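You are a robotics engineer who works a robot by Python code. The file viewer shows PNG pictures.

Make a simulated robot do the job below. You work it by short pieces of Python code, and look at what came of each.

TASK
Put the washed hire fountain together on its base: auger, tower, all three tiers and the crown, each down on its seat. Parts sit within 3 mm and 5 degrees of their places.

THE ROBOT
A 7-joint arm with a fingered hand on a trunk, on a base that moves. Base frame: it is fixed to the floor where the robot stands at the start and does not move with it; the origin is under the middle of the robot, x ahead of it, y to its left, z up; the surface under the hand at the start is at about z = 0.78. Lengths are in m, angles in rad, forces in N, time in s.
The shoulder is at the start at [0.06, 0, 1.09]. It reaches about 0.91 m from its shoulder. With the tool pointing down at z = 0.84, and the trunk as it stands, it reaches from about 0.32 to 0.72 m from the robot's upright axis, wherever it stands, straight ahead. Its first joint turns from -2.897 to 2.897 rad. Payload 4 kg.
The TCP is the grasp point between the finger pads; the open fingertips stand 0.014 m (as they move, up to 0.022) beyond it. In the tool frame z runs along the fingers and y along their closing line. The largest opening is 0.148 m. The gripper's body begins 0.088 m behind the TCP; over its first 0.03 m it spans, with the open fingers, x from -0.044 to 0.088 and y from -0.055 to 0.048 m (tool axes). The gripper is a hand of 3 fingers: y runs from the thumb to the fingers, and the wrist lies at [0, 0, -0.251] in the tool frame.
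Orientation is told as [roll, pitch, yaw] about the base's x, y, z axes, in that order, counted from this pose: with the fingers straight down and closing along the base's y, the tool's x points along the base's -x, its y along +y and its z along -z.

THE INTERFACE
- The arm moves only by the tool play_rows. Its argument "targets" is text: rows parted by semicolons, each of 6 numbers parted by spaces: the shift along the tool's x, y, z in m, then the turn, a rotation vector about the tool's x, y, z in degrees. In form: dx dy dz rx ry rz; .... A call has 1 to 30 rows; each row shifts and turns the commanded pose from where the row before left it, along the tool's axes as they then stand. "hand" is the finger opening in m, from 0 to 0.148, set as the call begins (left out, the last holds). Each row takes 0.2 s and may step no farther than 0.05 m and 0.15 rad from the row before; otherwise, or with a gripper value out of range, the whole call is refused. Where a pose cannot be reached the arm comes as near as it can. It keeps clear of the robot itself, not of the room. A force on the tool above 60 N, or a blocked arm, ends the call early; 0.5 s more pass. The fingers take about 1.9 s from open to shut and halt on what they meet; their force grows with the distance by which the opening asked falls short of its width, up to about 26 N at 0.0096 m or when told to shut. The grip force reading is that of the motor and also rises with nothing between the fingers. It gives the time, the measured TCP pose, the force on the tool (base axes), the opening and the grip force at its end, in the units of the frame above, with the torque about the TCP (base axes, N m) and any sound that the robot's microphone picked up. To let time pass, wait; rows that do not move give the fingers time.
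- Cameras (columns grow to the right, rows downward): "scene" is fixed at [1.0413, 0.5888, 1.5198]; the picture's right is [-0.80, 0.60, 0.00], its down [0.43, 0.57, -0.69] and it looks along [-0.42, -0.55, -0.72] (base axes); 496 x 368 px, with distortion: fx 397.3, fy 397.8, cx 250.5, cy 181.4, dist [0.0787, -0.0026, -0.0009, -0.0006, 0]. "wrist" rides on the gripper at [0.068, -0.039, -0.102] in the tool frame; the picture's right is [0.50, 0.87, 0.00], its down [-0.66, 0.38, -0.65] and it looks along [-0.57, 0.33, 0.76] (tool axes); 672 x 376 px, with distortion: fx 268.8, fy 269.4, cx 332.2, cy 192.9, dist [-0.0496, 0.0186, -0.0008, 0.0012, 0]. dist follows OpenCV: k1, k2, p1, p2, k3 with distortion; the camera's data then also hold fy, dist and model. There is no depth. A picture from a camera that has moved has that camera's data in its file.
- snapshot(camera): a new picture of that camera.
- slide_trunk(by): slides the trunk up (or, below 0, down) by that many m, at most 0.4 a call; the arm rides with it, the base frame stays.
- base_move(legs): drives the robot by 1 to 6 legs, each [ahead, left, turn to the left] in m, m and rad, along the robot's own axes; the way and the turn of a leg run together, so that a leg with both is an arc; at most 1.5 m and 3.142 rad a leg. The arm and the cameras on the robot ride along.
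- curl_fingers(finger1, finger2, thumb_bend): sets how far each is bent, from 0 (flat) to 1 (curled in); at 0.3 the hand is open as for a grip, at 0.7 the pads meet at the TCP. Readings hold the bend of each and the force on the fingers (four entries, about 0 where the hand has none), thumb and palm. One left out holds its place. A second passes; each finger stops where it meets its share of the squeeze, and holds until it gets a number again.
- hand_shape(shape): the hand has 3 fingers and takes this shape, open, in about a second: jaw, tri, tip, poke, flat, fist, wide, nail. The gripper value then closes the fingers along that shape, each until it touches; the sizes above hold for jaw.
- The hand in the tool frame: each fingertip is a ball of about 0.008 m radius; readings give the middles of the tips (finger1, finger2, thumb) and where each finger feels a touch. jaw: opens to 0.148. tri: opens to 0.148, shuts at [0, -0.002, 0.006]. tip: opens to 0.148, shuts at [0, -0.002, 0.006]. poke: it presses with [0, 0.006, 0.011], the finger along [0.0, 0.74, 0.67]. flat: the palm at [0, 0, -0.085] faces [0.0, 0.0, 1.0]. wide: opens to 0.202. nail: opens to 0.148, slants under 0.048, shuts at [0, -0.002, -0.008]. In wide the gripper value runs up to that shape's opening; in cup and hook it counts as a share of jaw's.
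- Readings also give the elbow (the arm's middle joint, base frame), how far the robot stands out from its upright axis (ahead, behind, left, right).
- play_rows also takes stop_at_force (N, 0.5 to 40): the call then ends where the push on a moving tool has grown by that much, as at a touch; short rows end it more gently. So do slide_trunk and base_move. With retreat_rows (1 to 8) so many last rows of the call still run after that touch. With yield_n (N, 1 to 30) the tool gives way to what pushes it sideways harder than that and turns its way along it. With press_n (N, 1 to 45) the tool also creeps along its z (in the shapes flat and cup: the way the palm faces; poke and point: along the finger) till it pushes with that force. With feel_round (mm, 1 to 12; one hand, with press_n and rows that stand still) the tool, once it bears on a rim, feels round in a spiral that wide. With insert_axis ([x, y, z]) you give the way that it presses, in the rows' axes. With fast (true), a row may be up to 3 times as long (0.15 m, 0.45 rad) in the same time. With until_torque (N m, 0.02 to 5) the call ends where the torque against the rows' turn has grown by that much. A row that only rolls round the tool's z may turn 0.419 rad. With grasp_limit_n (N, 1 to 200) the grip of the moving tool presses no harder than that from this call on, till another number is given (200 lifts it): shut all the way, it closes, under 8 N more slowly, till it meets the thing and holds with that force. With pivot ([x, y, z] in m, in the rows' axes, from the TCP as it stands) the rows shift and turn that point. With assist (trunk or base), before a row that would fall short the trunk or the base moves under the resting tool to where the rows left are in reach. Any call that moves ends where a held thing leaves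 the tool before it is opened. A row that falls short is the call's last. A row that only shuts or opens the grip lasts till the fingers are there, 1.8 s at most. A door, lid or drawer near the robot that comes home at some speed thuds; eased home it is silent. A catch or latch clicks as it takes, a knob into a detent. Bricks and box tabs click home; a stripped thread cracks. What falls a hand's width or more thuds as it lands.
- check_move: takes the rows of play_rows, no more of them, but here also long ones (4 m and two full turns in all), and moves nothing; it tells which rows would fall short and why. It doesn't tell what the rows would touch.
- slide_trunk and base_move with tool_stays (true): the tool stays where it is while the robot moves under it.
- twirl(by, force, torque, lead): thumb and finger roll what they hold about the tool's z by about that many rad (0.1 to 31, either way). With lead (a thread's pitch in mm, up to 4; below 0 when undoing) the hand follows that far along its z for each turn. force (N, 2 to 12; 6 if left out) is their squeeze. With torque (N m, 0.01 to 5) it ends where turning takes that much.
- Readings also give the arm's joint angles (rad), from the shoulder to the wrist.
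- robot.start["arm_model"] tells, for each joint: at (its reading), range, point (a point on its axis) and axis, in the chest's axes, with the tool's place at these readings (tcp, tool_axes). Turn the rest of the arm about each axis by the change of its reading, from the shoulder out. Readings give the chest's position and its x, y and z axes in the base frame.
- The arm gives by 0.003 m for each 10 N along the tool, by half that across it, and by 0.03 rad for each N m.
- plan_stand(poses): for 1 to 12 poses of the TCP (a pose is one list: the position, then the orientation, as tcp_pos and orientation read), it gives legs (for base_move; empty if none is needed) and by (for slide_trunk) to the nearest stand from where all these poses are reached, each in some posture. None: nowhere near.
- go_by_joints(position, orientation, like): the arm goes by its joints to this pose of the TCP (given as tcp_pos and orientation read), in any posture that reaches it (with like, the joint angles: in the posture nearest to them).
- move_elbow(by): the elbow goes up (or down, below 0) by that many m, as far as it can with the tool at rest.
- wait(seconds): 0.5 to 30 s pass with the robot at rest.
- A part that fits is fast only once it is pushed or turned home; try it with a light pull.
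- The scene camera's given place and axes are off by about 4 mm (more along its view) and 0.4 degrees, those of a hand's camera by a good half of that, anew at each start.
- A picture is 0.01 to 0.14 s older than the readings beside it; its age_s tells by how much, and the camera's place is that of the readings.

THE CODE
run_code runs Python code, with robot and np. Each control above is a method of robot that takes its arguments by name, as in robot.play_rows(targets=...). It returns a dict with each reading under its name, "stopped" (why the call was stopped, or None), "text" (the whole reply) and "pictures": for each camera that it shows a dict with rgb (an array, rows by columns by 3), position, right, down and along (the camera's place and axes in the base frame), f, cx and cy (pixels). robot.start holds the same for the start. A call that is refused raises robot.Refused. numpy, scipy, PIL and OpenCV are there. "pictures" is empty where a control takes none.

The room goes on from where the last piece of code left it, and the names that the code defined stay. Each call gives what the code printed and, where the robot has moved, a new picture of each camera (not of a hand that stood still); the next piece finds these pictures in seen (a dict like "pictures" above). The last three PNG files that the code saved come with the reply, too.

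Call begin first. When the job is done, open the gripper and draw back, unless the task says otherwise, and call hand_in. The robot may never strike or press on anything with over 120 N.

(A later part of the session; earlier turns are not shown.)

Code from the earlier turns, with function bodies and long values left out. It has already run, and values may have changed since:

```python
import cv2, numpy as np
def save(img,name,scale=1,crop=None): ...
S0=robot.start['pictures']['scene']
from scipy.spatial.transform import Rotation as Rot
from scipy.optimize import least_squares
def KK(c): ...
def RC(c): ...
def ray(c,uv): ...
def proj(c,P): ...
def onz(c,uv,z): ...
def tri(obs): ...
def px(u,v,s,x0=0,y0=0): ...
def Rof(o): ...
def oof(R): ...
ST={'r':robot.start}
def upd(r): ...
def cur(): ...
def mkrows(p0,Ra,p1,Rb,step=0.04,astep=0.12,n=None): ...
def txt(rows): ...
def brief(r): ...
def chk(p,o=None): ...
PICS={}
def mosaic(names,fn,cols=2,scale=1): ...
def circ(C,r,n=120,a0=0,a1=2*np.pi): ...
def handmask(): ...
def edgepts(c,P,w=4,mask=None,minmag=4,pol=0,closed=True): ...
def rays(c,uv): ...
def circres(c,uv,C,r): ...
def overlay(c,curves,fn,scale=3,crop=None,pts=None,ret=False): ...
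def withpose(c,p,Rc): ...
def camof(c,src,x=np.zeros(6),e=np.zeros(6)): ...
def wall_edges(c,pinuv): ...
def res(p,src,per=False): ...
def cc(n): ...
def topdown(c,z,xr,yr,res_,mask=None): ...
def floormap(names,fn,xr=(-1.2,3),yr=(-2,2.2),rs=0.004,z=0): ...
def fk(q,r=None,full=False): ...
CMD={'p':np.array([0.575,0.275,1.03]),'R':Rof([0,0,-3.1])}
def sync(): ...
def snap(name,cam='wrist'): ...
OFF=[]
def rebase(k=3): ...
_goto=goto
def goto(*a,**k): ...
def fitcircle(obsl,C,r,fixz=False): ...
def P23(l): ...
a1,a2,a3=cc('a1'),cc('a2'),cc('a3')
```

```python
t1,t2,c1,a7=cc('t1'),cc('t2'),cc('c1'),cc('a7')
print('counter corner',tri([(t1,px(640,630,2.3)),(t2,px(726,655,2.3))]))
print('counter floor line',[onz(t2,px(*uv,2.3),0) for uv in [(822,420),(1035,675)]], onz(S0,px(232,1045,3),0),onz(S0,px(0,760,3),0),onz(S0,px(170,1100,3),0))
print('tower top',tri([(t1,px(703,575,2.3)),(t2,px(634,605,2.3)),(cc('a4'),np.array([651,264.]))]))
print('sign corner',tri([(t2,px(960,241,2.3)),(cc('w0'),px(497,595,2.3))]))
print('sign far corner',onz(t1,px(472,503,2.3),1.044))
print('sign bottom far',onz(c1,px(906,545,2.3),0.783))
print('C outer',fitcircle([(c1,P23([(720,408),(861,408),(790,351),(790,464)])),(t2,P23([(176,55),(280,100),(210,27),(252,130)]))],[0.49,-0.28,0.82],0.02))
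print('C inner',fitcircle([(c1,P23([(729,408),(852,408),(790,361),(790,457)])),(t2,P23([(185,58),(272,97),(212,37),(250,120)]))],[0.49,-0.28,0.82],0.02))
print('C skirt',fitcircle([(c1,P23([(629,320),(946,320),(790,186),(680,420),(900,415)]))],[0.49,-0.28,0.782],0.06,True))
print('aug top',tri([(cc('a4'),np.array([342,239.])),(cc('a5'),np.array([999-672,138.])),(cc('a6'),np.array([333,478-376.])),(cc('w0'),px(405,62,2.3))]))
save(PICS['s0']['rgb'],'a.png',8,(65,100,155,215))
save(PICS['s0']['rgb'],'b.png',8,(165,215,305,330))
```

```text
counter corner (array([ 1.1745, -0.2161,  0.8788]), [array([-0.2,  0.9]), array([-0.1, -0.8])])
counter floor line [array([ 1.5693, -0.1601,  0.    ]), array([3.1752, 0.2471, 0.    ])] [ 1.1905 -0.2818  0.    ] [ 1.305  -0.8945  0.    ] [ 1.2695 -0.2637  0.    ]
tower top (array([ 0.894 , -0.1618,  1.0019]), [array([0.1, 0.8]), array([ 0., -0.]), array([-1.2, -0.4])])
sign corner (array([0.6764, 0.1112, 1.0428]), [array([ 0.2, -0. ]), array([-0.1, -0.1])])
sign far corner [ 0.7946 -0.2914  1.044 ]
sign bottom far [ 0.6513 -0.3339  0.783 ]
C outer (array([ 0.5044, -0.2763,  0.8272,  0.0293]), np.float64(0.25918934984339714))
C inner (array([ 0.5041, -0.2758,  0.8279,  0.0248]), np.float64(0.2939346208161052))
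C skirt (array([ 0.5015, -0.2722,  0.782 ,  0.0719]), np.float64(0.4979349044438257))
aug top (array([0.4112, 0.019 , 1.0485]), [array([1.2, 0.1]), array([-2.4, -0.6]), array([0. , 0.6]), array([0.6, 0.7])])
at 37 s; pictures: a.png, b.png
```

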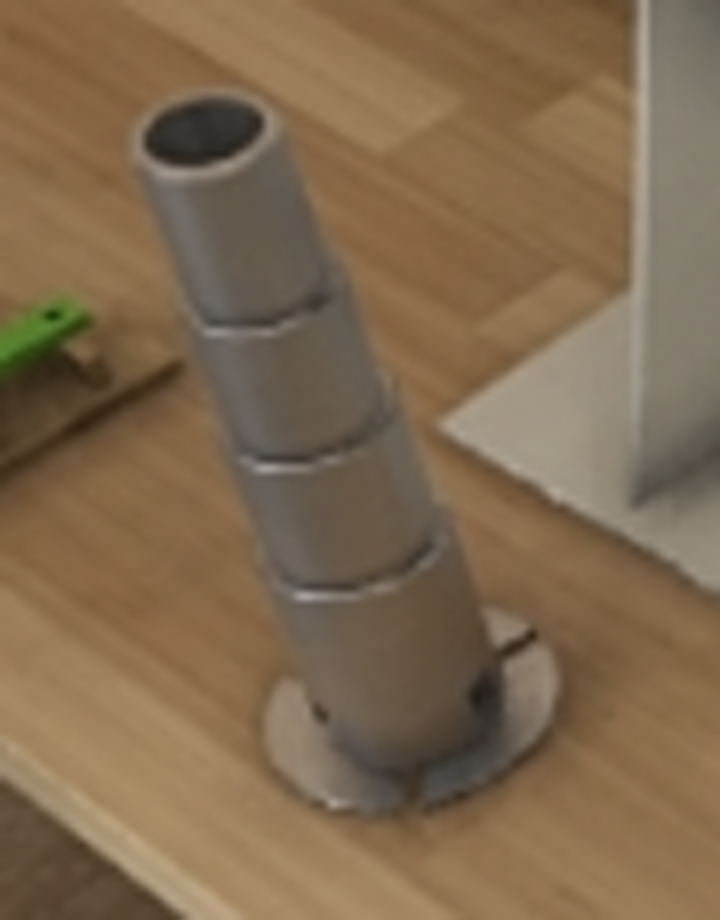

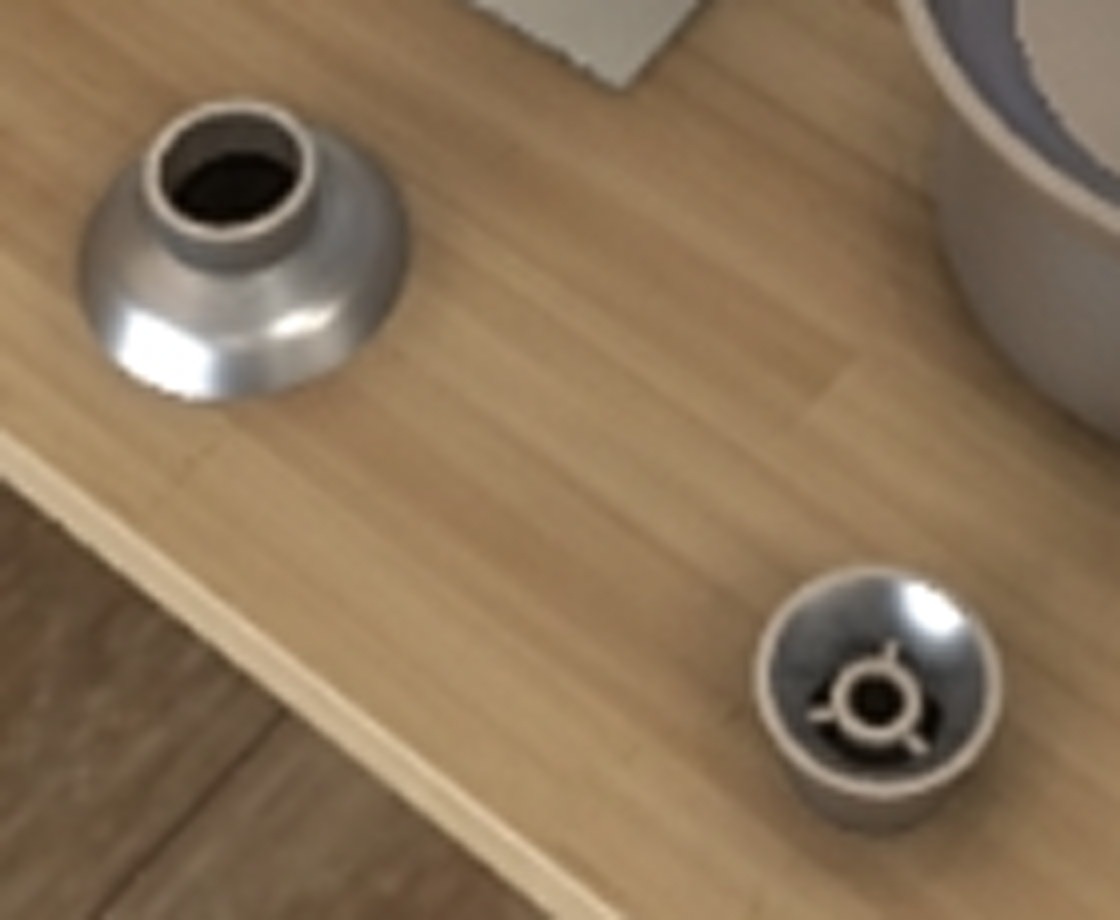

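```python
goto([0.411,0.019,1.16],[0,0,-0.9])
def hold(n=3,**kw):
    r=upd(robot.play_rows(targets=txt([[0]*6]*n),**kw));return r
def fing(r=None):
    r=r or ST['r'];print('gap',r['finger_gap'],'gf',r['gripper_force'],'bend',r['bend'],'ff',r['finger forces'],'tips',r['fingertips'])
r=hold(1,hand=0.05);fing()
r=upd(robot.hand_shape(shape='tri'));fing()
r=hold(1,hand=0.05);fing();snap('h50')
r=hold(1,hand=0.012);fing();snap('h12');snap('h12s','scene')
print(r['text'])
```

```text
t 38.9 pos [0.4138 0.0216 1.1598] ori [ 0.001 -0.001 -0.896] F [0.0, -0.6, -0.3] M [-0.02, 0.02, 0.01] gap 0.148 gf 0.1 stopped None
   fk [0.4134 0.0206 1.1588] [ 0.0012  0.0001 -0.8951] q [-0.524, -0.024, -0.456, 1.754, -0.01, 1.408, -0.606]
gap 0.0488 gf 0.0 bend [0.58, 0.58, 0.57] ff [0.0, 0.0, 0.0, 0.0, 0.0, 0.1] tips [[0.0267, 0.0154, 0.0058], [-0.0266, 0.0143, 0.0049], [0.0004, -0.0322, 0.006]]
gap 0.1403 gf 0.1 bend [0.3, 0.31, 0.32] ff [0.0, 0.1, 0.0, 0.1, 0.0, 0.0] tips [[0.0701, 0.0408, 0.0064], [-0.07, 0.0406, 0.0061], [-0.0001, -0.0808, 0.0071]]
gap 0.0499 gf 0.0 bend [0.57, 0.57, 0.56] ff [0.1, 0.0, 0.0, 0.0, 0.0, 0.1] tips [[0.0278, 0.0165, 0.0059], [-0.0281, 0.0163, 0.0064], [0.0001, -0.0335, 0.0059]]
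gap 0.0125 gf 0.0 bend [0.7, 0.7, 0.67] ff [0.1, 0.0, 0.0, 0.1, 0.1, 0.1] tips [[0.008, 0.004, 0.0039], [-0.0081, 0.0034, 0.0035], [-0.0006, -0.011, 0.0038]]
clock: 46.5
tcp_pos: [0.4128, 0.0206, 1.159]
orientation: [-0.004, 0.003, -0.895]
force: [0.8, 0.2, -0.5]
mean force: [0.14, 0.18, 0.12]
moment: [0.04, 0.01, 0.02]
finger_gap: 0.0125
gripper_force: 0.0
shape: tri
bend: [0.7, 0.7, 0.67]
finger forces: [0.1, 0.0, 0.0, 0.1, 0.1, 0.1]
fingertips: [[0.008, 0.004, 0.0039], [-0.0081, 0.0034, 0.0035], [-0.0006, -0.011, 0.0038]]
joint angles: [-0.522, -0.021, -0.457, 1.751, -0.009, 1.414, -0.609]
elbow: [0.0918, -0.0007, 1.426]
joints allow a turn about the tool's z of: [3.491, -2.269]
trunk travel left (down, up): [-0.525, 0.065]
robot x, y, heading: [-0.0026, -0.0008, -0.001]
stands out: [0.47, 0.285, 0.325, 0.261]
chest position: [-0.0007, -0.0003, 1.0883]
chest axes: [[1.0, 0.0, 0.0], [0.0, 1.0, -0.0001], [0.0, 0.0001, 1.0]]
at 47 s; pictures: scene, wrist
```

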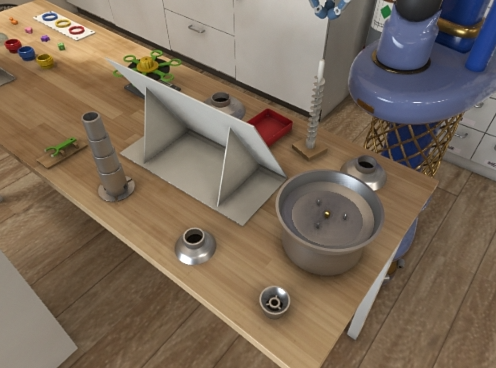

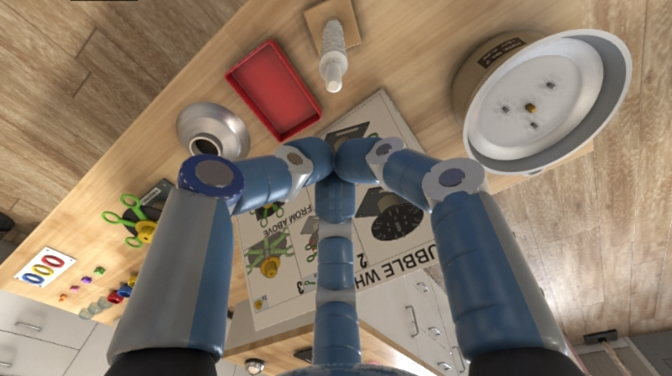

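```python
r=hold(1,hand=0.05)
OFF.clear()
for z in (1.14,1.12,1.10,1.08):
    r=goto([0.411,0.019,z],[0,0,-0.9]);snap('g%d'%int(z*100))
rebase(4)
r=goto([0.411,0.019,1.075],[0,0,-0.9]);snap('g0')
for i in range(3):
    r=hold(1);brief(r)
ims=[overlay(cc(n),[circ([0.4112,0.019,1.0485],0.0055,16),circ([0.4107,0.0195,0.7984],0.009,16)],None,4,(262,0,402,180),ret=True) for n in ('g112','g110','g0')]
mosaic(ims,'a.png',3)
```

```text
t 48.1 pos [0.4136 0.0205 1.1403] ori [-0.004  0.003 -0.895] F [-0.1, -0.1, -0.4] M [0.02, 0.0, 0.02] gap 0.0498 gf 0.0 stopped None
   fk [0.4132 0.0197 1.1393] [-0.0033  0.0039 -0.8977] q [-0.517, -0.014, -0.456, 1.805, -0.005, 1.354, -0.611]
t 48.7 pos [0.4116 0.02   1.1208] ori [-0.004  0.003 -0.895] F [-0.9, -1.2, 0.3] M [0.02, 0.02, 0.0] gap 0.0498 gf 0.1 stopped None
   fk [0.4115 0.0196 1.1187] [-0.0046  0.0045 -0.8979] q [-0.513, -0.009, -0.454, 1.864, -0.003, 1.292, -0.613]
t 49.4 pos [0.4123 0.0204 1.1009] ori [-0.004  0.003 -0.895] F [-0.6, -0.6, -0.5] M [0.01, -0.01, 0.02] gap 0.0498 gf 0.1 stopped None
   fk [0.4118 0.0198 1.0999] [-0.0029  0.0029 -0.8955] q [-0.508, 0.003, -0.452, 1.911, 0.002, 1.232, -0.62]
t 50.0 pos [0.4108 0.0211 1.0807] ori [-0.004  0.003 -0.895] F [-0.4, 0.5, -0.7] M [0.0, 0.03, 0.0] gap 0.0498 gf 0.1 stopped None
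   fk [0.4104 0.0206 1.0794] [-0.0032  0.0035 -0.8973] q [-0.504, 0.017, -0.45, 1.962, 0.009, 1.169, -0.623]
rebase [0.0011 0.0015 0.0007] [-0.0001  0.005   0.005 ]
t 50.6 pos [0.4103 0.0197 1.076 ] ori [ 0.007 -0.003 -0.908] F [0.6, 0.2, -0.1] M [0.01, -0.02, -0.03] gap 0.0498 gf 0.1 stopped None
   fk [0.4097 0.0186 1.0751] [ 0.0084 -0.0041 -0.9058] q [-0.503, 0.007, -0.452, 1.986, 0.005, 1.14, -0.616]
t 50.8 pos [0.4103 0.0197 1.076 ] ori [ 0.007 -0.003 -0.908] F [-0.6, 0.3, 0.2] M [0.0, -0.03, 0.02] gap 0.0498 gf 0.1 stopped None
t 51.1 pos [0.4103 0.0198 1.076 ] ori [ 0.007 -0.003 -0.908] F [0.4, -0.2, 1.4] M [-0.01, 0.01, 0.02] gap 0.0498 gf 0.0 stopped None
t 51.4 pos [0.4104 0.0198 1.076 ] ori [ 0.007 -0.003 -0.908] F [-0.7, 0.5, 0.6] M [-0.02, 0.04, -0.01] gap 0.0498 gf 0.1 stopped None
at 51 s; pictures: scene, wrist, a.png
```

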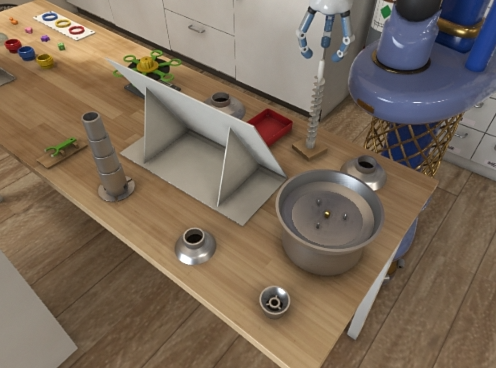

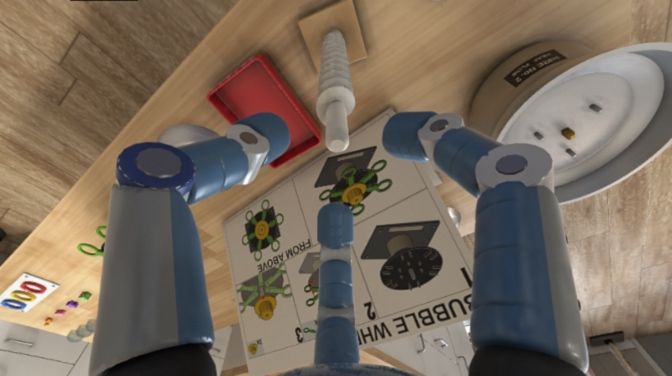

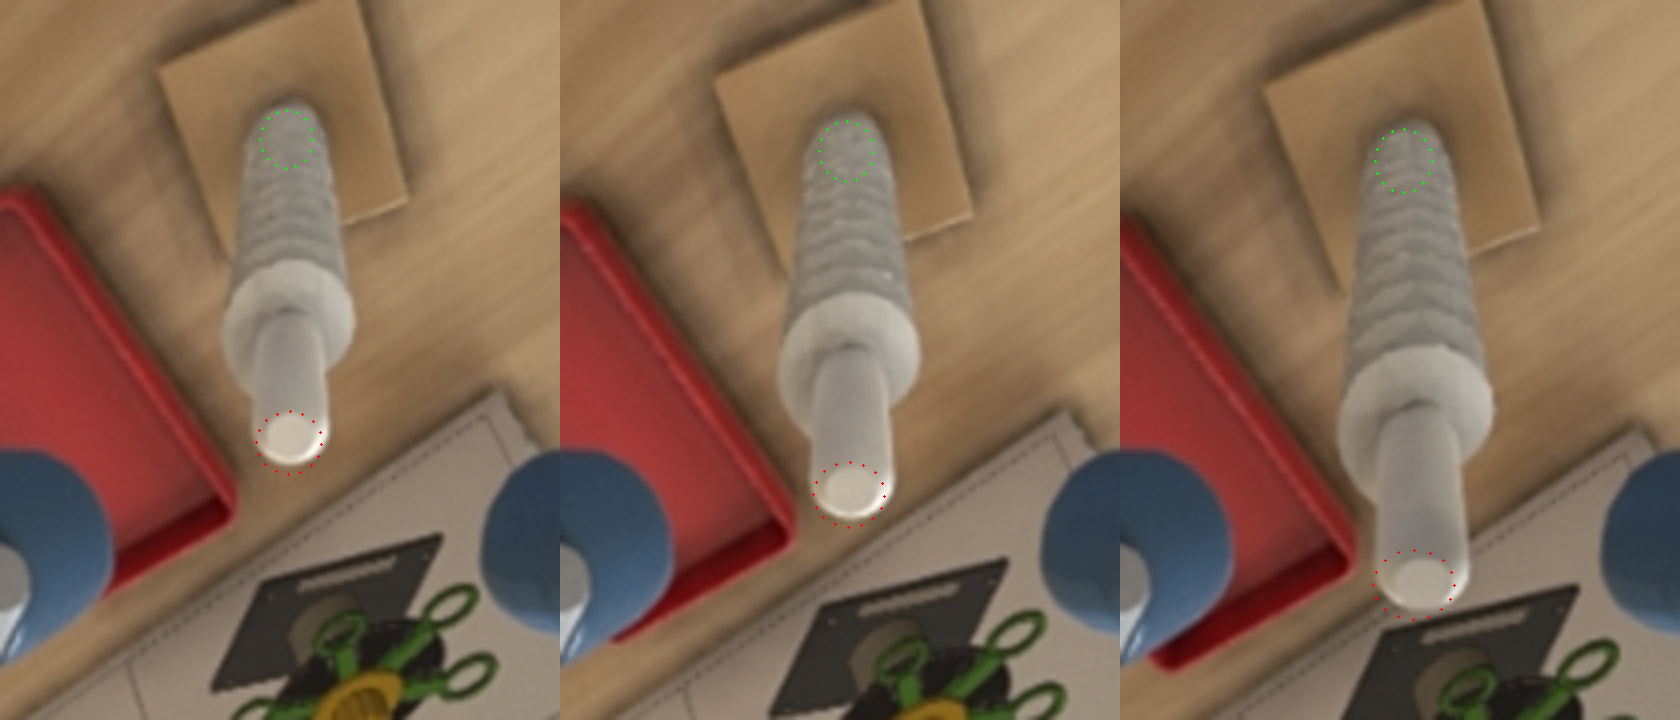

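```python
def level(yaw,tol=0.003,tries=6,tilt=(0,0)):
    # re-aim until the measured tool axis is upright
    for i in range(tries):
        o=np.array(ST['r']['orientation'])
        if np.hypot(o[0]-tilt[0],o[1]-tilt[1])<=tol: break
        r=goto(None,[tilt[0]+0.0008*np.random.randn(),tilt[1]+0.0008*np.random.randn(),yaw+0.002*np.random.randn()],quiet=True);print(r['orientation'])
level(-0.9)
r=goto([0.4112,0.0192,1.033],None,step=0.015,stop_at_force=4)
snap('g1');save(PICS['g1']['rgb'],'a.png',4,(200,20,470,260))
```

```text
[0.007, -0.004, -0.915]
[0.006, -0.003, -0.907]
[0.006, -0.003, -0.907]
[0.006, -0.003, -0.907]
[0.006, -0.003, -0.907]
[0.006, -0.003, -0.907]
t 56.2 pos [0.4127 0.0184 1.0339] ori [ 0.006 -0.002 -0.907] F [-0.7, -0.2, -0.5] M [0.0, 0.01, -0.03] gap 0.0498 gf 0.1 stopped None
   fk [0.4119 0.0179 1.0331] [ 0.0083 -0.0029 -0.9073] q [-0.485, 0.066, -0.452, 2.063, 0.037, 1.011, -0.649]
at 56 s; pictures: scene, wrist, a.png
```

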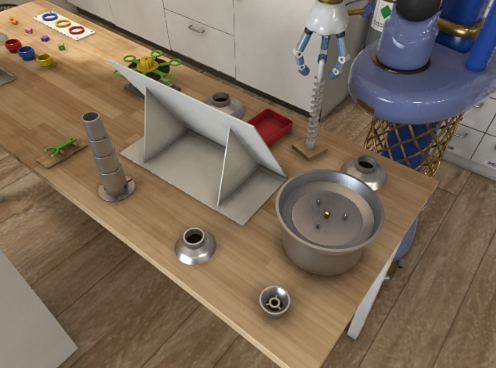

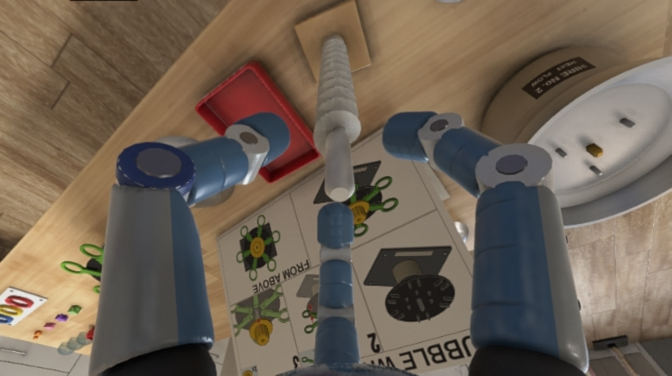

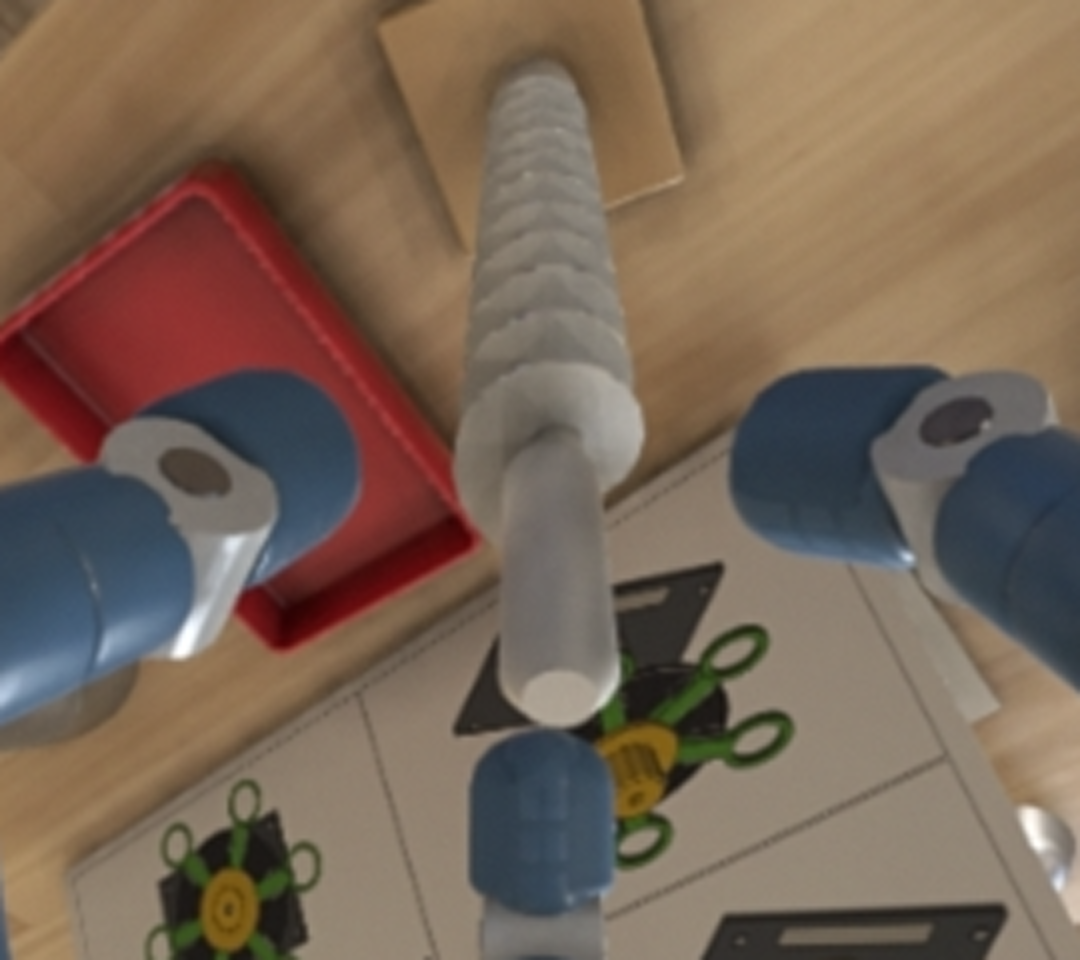

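```python
r=hold(1,hand=0.028);fing()
r=hold(8,hand=0.0,grasp_limit_n=6);fing();brief(r)
r=hold(4,hand=0.0,grasp_limit_n=18);fing();brief(r)
print(r['text'])
snap('g2');save(PICS['g2']['rgb'],'a.png',4,(200,20,470,260))
```

```text
gap 0.0279 gf 0.2 bend [0.65, 0.65, 0.62] ff [0.0, 0.0, 0.1, 0.1, 0.0, 0.0] tips [[0.0161, 0.0093, 0.0052], [-0.0158, 0.01, 0.0053], [0.0, -0.0197, 0.0044]]
gap 0.0076 gf 3.6 bend [0.67, 0.68, 0.68] ff [4.5, 3.1, 0.0, 0.0, 4.6, 0.1] tips [[0.0111, 0.007, 0.0063], [-0.0104, 0.0059, 0.0055], [0.0006, -0.0117, 0.0058]]
t 59.9 pos [0.4128 0.0183 1.0341] ori [ 0.006 -0.003 -0.907] F [-0.5, 0.3, -0.1] M [-0.01, 0.0, -0.01] gap 0.0076 gf 3.6 stopped None
gap 0.0085 gf 12.5 bend [0.67, 0.69, 0.68] ff [11.9, 10.0, 0.0, 0.0, 12.4, 0.0] tips [[0.0111, 0.007, 0.0063], [-0.0088, 0.0054, 0.0047], [-0.0003, -0.011, 0.0056]]
t 60.8 pos [0.4128 0.0183 1.0341] ori [ 0.006 -0.002 -0.907] F [0.1, 0.0, 0.3] M [0.01, 0.03, -0.02] gap 0.0085 gf 12.5 stopped None
clock: 60.8
tcp_pos: [0.4128, 0.0183, 1.0341]
orientation: [0.006, -0.002, -0.907]
force: [0.1, 0.0, 0.3]
mean force: [0.17, 0.1, -0.04]
moment: [0.01, 0.03, -0.02]
finger_gap: 0.0085
gripper_force: 12.5
shape: tri
bend: [0.67, 0.69, 0.68]
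finger forces: [11.9, 10.0, 0.0, 0.0, 12.4, 0.0]
fingertips: [[0.0111, 0.007, 0.0063], [-0.0088, 0.0054, 0.0047], [-0.0003, -0.011, 0.0056]]
touch: [[0.0059, 0.0051, 0.005], [-0.0058, 0.0025, 0.0056], [-0.0002, -0.0064, 0.006]]
joint angles: [-0.485, 0.066, -0.452, 2.063, 0.037, 1.011, -0.651]
elbow: [0.1146, 0.0127, 1.4222]
joints allow a turn about the tool's z of: [3.665, -2.269]
trunk travel left (down, up): [-0.525, 0.065]
robot x, y, heading: [-0.0026, -0.0008, -0.001]
stands out: [0.467, 0.285, 0.325, 0.261]
chest position: [-0.0007, -0.0003, 1.0883]
chest axes: [[1.0, 0.0, 0.0], [0.0, 1.0, -0.0001], [0.0, 0.0001, 1.0]]
at 61 s; pictures: scene, wrist, a.png
```

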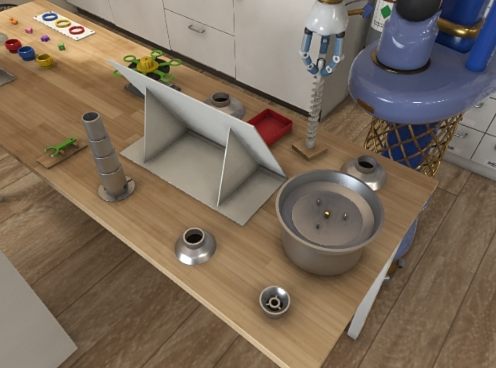

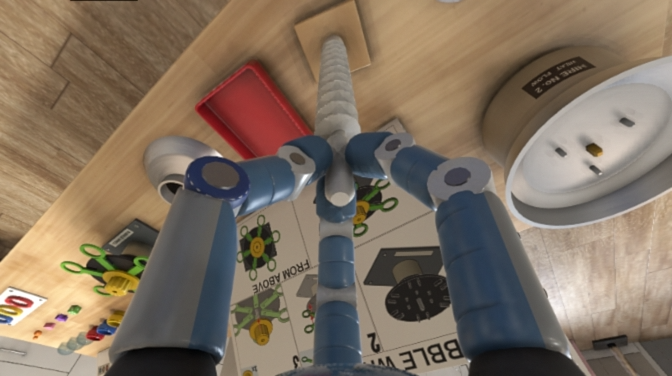

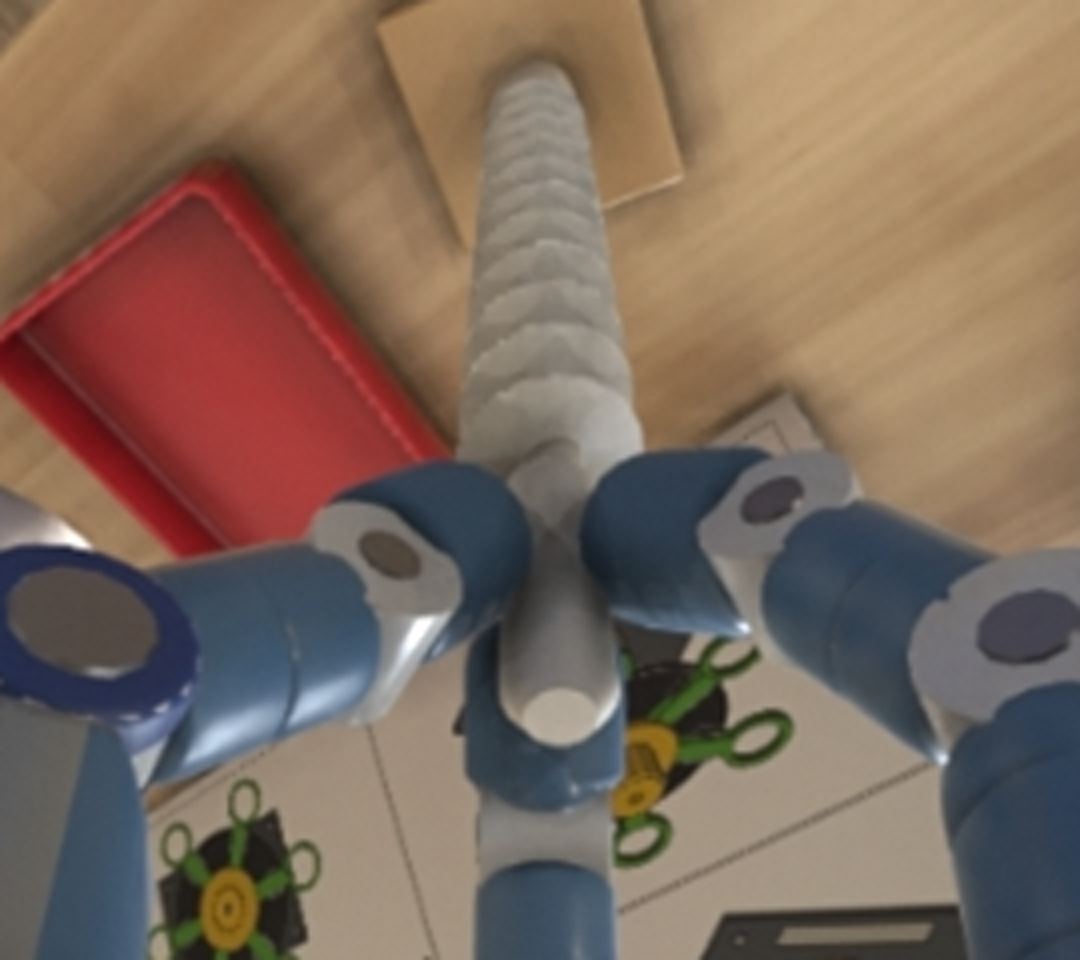

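```python
p=CMD['p'].copy();AUG_GRIP_Z=ST['r']['tcp_pos'][2]
r=goto(p+[0,0,0.012],None,step=0.004,stop_at_force=6);fing();snap('g3')
r=goto(p+[0,0,0.05],None,step=0.008,stop_at_force=6);fing();snap('g4');snap('g4s','scene')
save(PICS['g4']['rgb'],'a.png',4,(200,0,470,260));save(PICS['g4s']['rgb'],'b.png',6,(270,30,370,180))
```

```text
t 62.0 pos [0.412  0.0189 1.0452] ori [ 0.006 -0.003 -0.907] F [-0.2, 0.4, -0.4] M [0.04, 0.02, -0.02] gap 0.0084 gf 12.0 stopped None
   fk [0.411  0.0179 1.0448] [ 0.008  -0.0032 -0.9062] q [-0.487, 0.047, -0.449, 2.044, 0.026, 1.047, -0.639]
gap 0.0084 gf 12.0 bend [0.67, 0.69, 0.68] ff [12.1, 10.2, 0.1, 0.0, 12.5, 0.1] tips [[0.0111, 0.007, 0.0063], [-0.0088, 0.0054, 0.0047], [-0.0003, -0.011, 0.0056]]
t 63.9 pos [0.4109 0.0192 1.0829] ori [ 0.006 -0.003 -0.907] F [0.7, 0.3, -0.5] M [-0.02, 0.0, 0.01] gap 0.0084 gf 13.3 stopped None
   fk [0.411  0.0183 1.0822] [ 0.0069 -0.0041 -0.905 ] q [-0.489, 0.005, -0.438, 1.965, 0.003, 1.164, -0.616]
gap 0.0084 gf 13.3 bend [0.68, 0.69, 0.68] ff [12.5, 9.7, 0.0, 0.0, 12.7, 0.0] tips [[0.0111, 0.007, 0.0063], [-0.0088, 0.0054, 0.0047], [0.0002, -0.0108, 0.006]]
at 64 s; pictures: scene, wrist, a.png, b.png
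```

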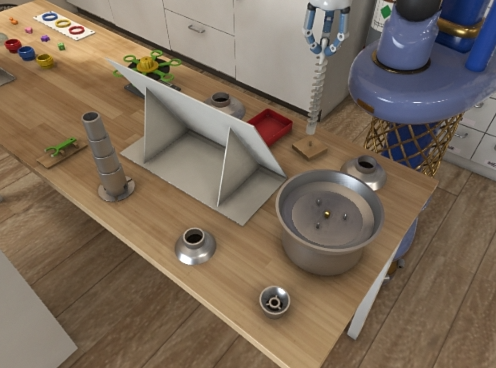

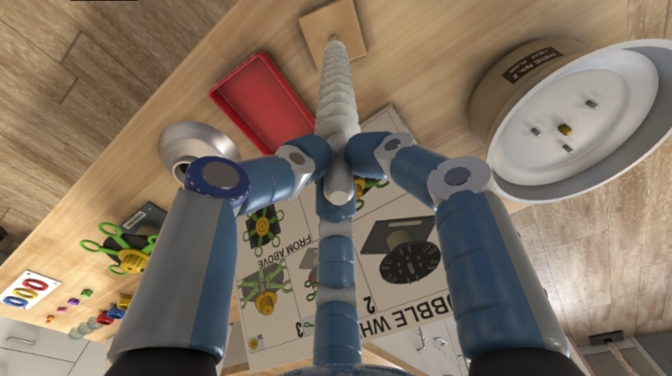

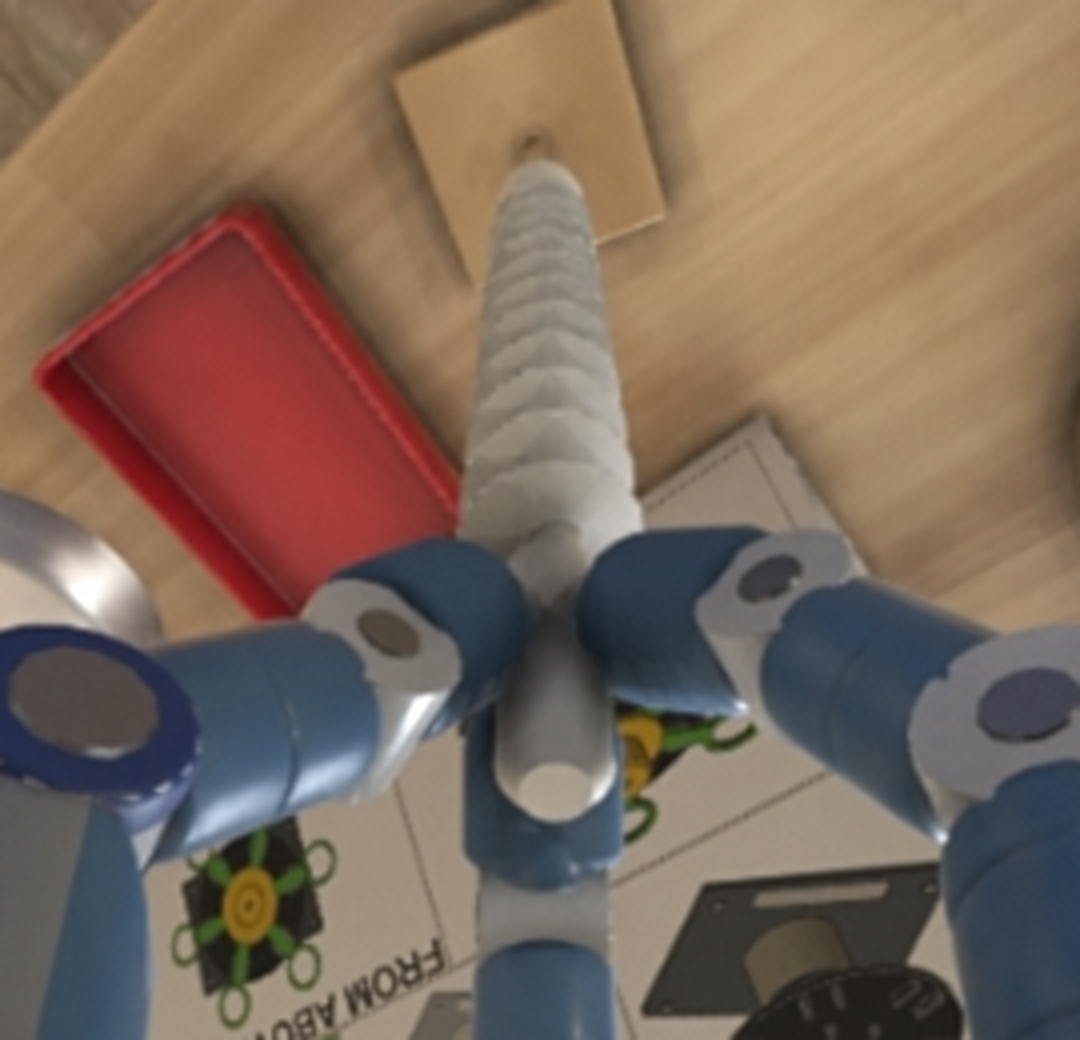

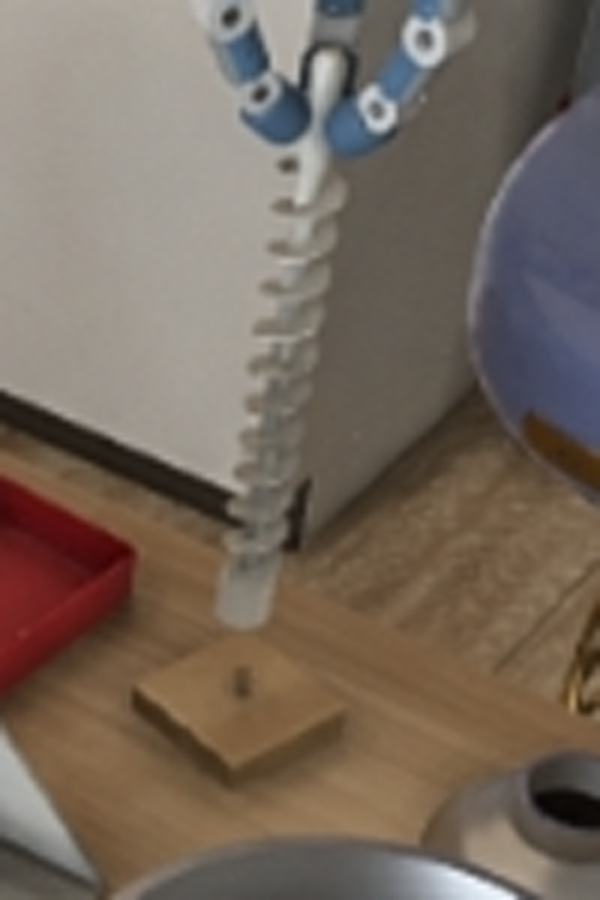

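```python
r=goto(CMD['p']+[-0.025,0.03,0.0],None,step=0.01);snap('g5')
save(PICS['g5']['rgb'],'a.png',8,(270,0,410,120))
L=[('a2',px(608,360,2.3)),('a2',px(735,372,2.3)),('a2',px(725,465,2.3)),('a3',px(806,441,2.3)),('a3',px(935,398,2.3)),('a3',px(969,494,2.3)),('g2',px(379,32,4,200,20)),('g2',px(682,179,4,200,20)),('a1',px(706,419,2.3)),('a1',px(813,394,2.3)),('a1',px(836,477,2.3))]
for n,uv in L: print(n,onz(cc(n),uv,0.792))
print(tri([(cc(L[i][0]),L[i][1]) for i in (0,3,6,8)]))
print(tri([(cc(L[i][0]),L[i][1]) for i in (2,5,7,10)]))
```

```text
t 65.1 pos [0.3874 0.0479 1.0834] ori [ 0.006 -0.005 -0.907] F [-0.7, 0.2, 0.6] M [0.03, 0.0, -0.03] gap 0.0084 gf 12.8 stopped None
   fk [0.3863 0.0478 1.083 ] [ 0.009  -0.0048 -0.9049] q [-0.538, -0.065, -0.375, 2.033, -0.026, 1.159, -0.492]
a2 [0.3774 0.0535 0.792 ]
a2 [0.4459 0.0526 0.792 ]
a2 [ 0.4449 -0.0173  0.792 ]
a3 [0.3787 0.0556 0.792 ]
a3 [0.4457 0.0529 0.792 ]
a3 [ 0.4441 -0.0205  0.792 ]
g2 [ 0.3781 -0.0139  0.792 ]
g2 [0.4471 0.0532 0.792 ]
a1 [0.377  0.0561 0.792 ]
a1 [0.4447 0.0544 0.792 ]
a1 [ 0.4422 -0.0171  0.792 ]
(array([ 0.3631, -0.0081,  0.7171]), [array([1.8, 5.3]), array([ 4.8, -0.6]), array([  4.7, -25.4]), array([8.1, 2.3])])
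(array([0.4422, 0.0464, 0.8525]), [array([-1. , -4.4]), array([-3.3,  2.5]), array([-1. , 15.5]), array([-6.9, -1.1])])
at 65 s; pictures: scene, wrist, a.png
```

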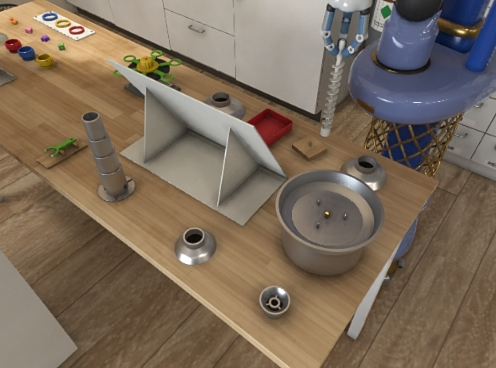

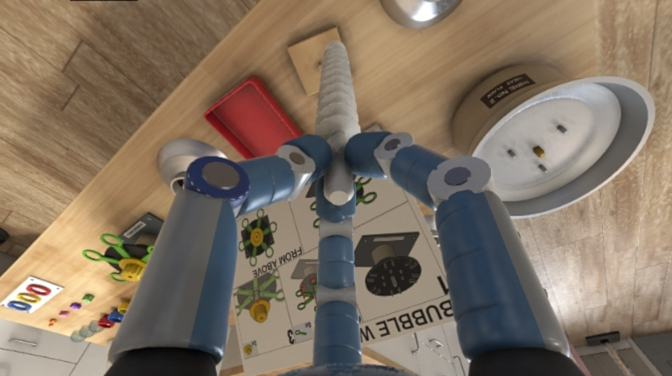

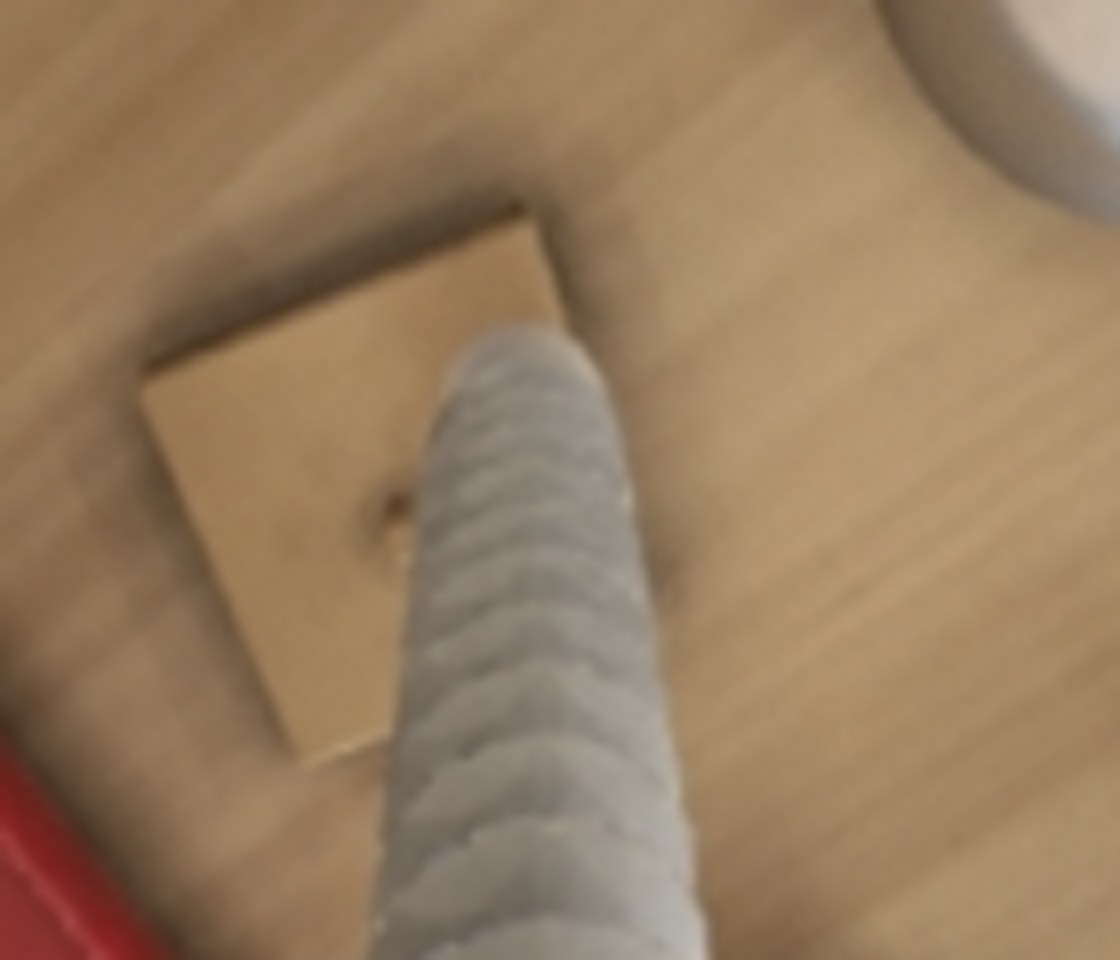

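```python
r=goto([0.39,0.075,1.06],None,step=0.01);c=snap('g6')
u,v=proj(cc('g6'),[0.4115,0.019,0.80])[0].astype(int)
save(c['rgb'],'a.png',14,(u-35,max(v-30,0),u+35,v+30))
c=snap('g6s','scene');save(c['rgb'],'b.png',14,(285,125,345,170))
c=PICS['w2'];im,ok,d=topdown(cc('w2'),0.888,(0.58,0.62),(0.244,0.284),0.0001)
ims=[topdown(cc(n),0.888,(0.58,0.62),(0.244,0.284),0.0001)[0] for n in ['w2','cal0','cal1','cal2','cal3','cal4','cal5','cal6']]
mosaic(ims,'c.png',4)
```

```text
t 66.4 pos [0.3902 0.0748 1.0596] ori [ 0.006 -0.003 -0.907] F [-0.4, 0.1, -0.7] M [-0.01, 0.02, -0.04] gap 0.0083 gf 12.7 stopped None
   fk [0.3899 0.0743 1.059 ] [ 0.0049 -0.0035 -0.9055] q [-0.564, -0.01, -0.339, 2.056, -0.005, 1.089, -0.438]
at 66 s; pictures: scene, wrist, a.png, b.png, c.png
```

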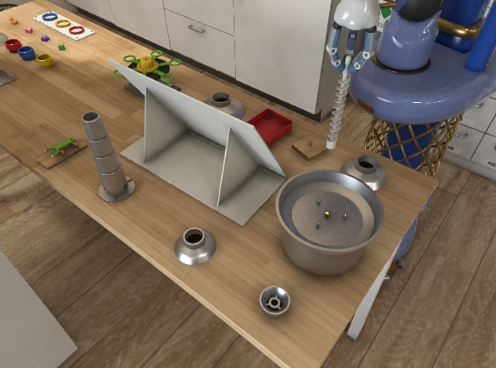

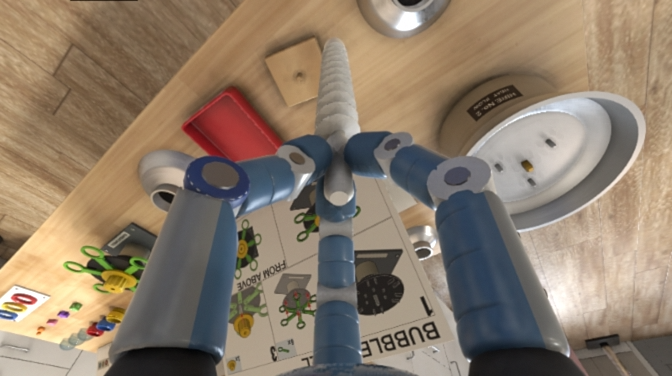

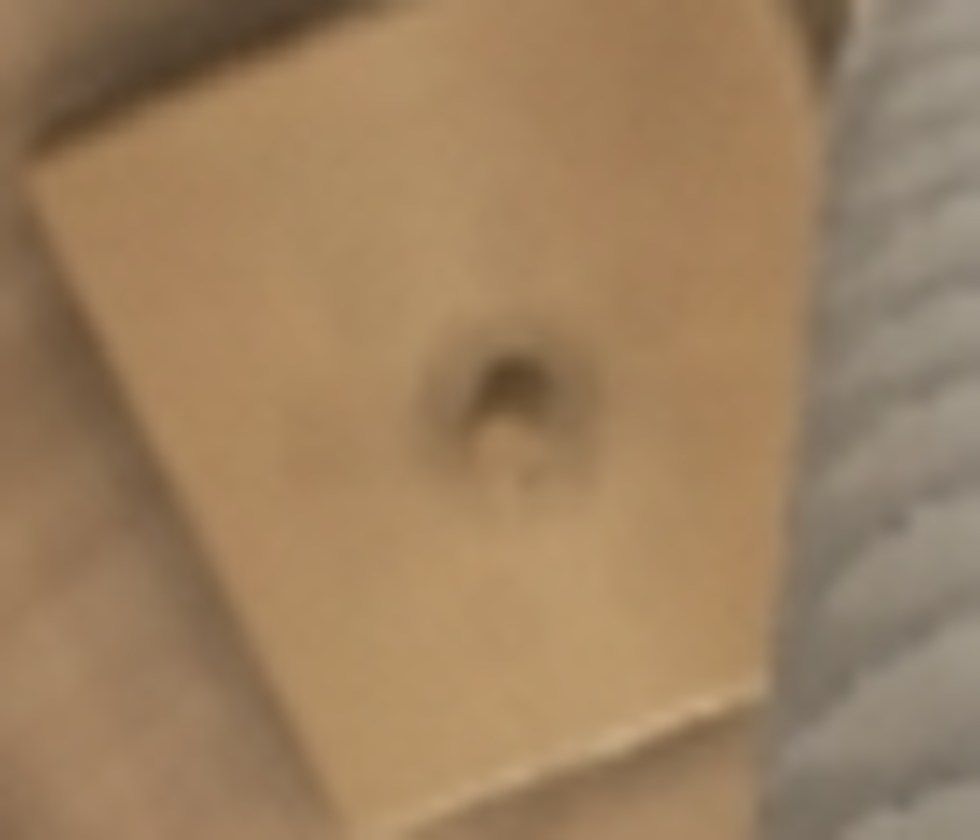

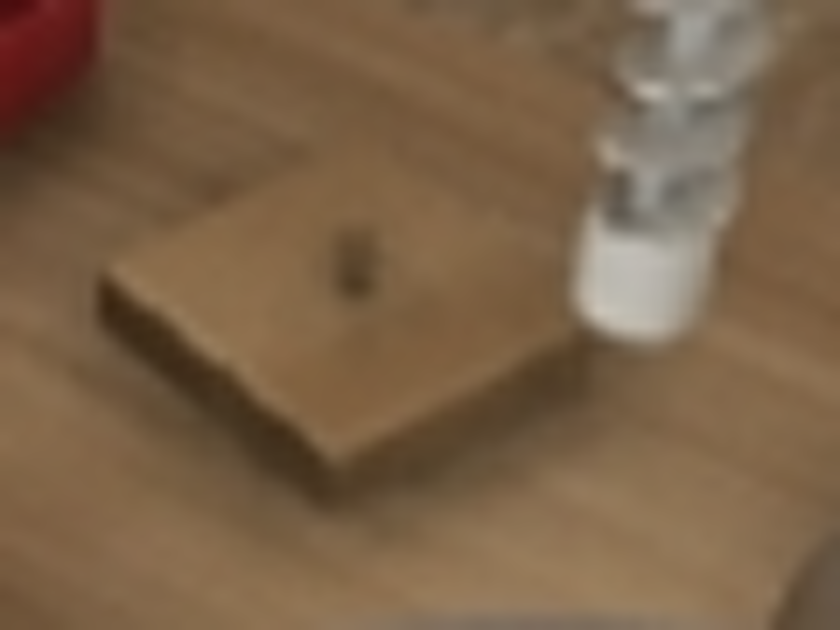

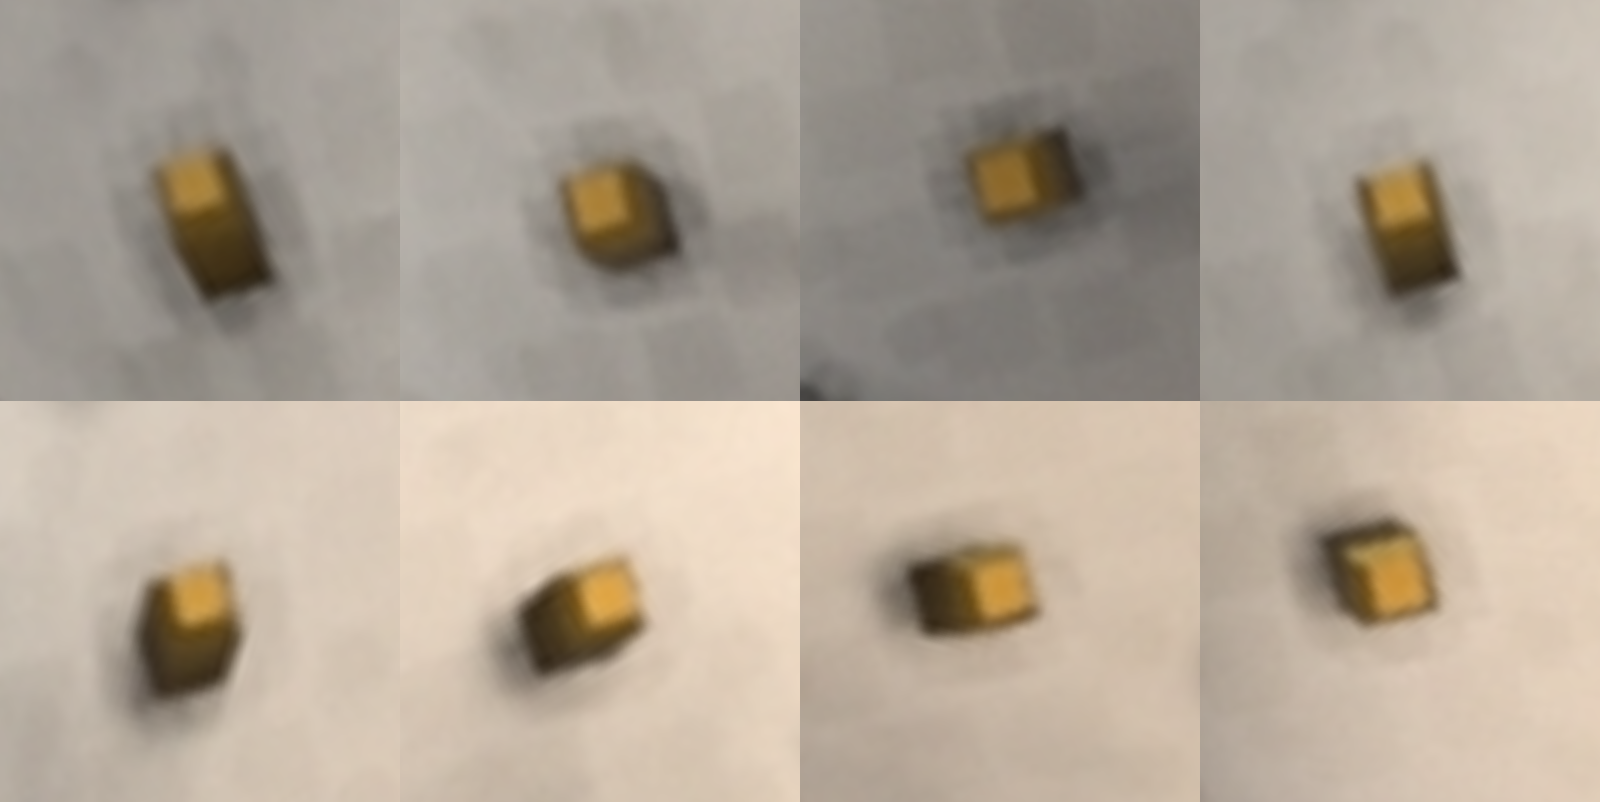

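```python
r=goto([0.39,0.04,1.22],None,step=0.02)
def bm(legs,**kw):
    r=upd(robot.base_move(legs=legs,**kw));sync();OFF.clear();brief(r);print('base',r['robot x, y, heading'],r['stands out'],r['chest position']);return r
r=bm([[-0.153,0.601,0]]);fing()
r=bm([[0,0,-1.321]]);fing()
```

```text
t 68.6 pos [0.3891 0.0396 1.2206] ori [ 0.008 -0.003 -0.907] F [-0.4, -0.3, -0.3] M [-0.01, 0.03, -0.02] gap 0.0083 gf 12.4 stopped None
   fk [0.3889 0.0391 1.2199] [ 0.0083 -0.0029 -0.9061] q [-0.51, -0.093, -0.356, 1.635, -0.031, 1.585, -0.51]
t 74.1 pos [0.2385 0.6427 1.2195] ori [ 0.007 -0.001 -0.904] F [-0.2, 0.7, 0.1] M [0.02, -0.02, 0.03] gap 0.0083 gf 12.2 stopped None
base [-0.1462, 0.5997, -0.001] [0.444, 0.293, 0.325, 0.281] [-0.1501, 0.601, 1.0895]
gap 0.0083 gf 12.2 bend [0.68, 0.69, 0.68] ff [12.7, 10.1, 0.1, 0.0, 13.7, 0.0] tips [[0.0112, 0.0058, 0.0062], [-0.0088, 0.0054, 0.0047], [0.0006, -0.0115, 0.0059]]
t 78.4 pos [-0.0195  0.2316  1.2213] ori [ 0.006 -0.005 -2.238] F [0.0, 0.2, 0.1] M [-0.02, 0.0, 0.02] gap 0.0083 gf 12.4 stopped None
base [-0.149, 0.6015, -1.328] [0.444, 0.333, 0.325, 0.325] [-0.15, 0.6009, 1.0895]
gap 0.0083 gf 12.4 bend [0.68, 0.69, 0.68] ff [12.8, 9.6, 0.1, 0.1, 12.8, 0.1] tips [[0.0112, 0.0058, 0.0062], [-0.0099, 0.0049, 0.0056], [-0.0009, -0.0112, 0.0051]]
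at 78 s; pictures: scene, wrist
```

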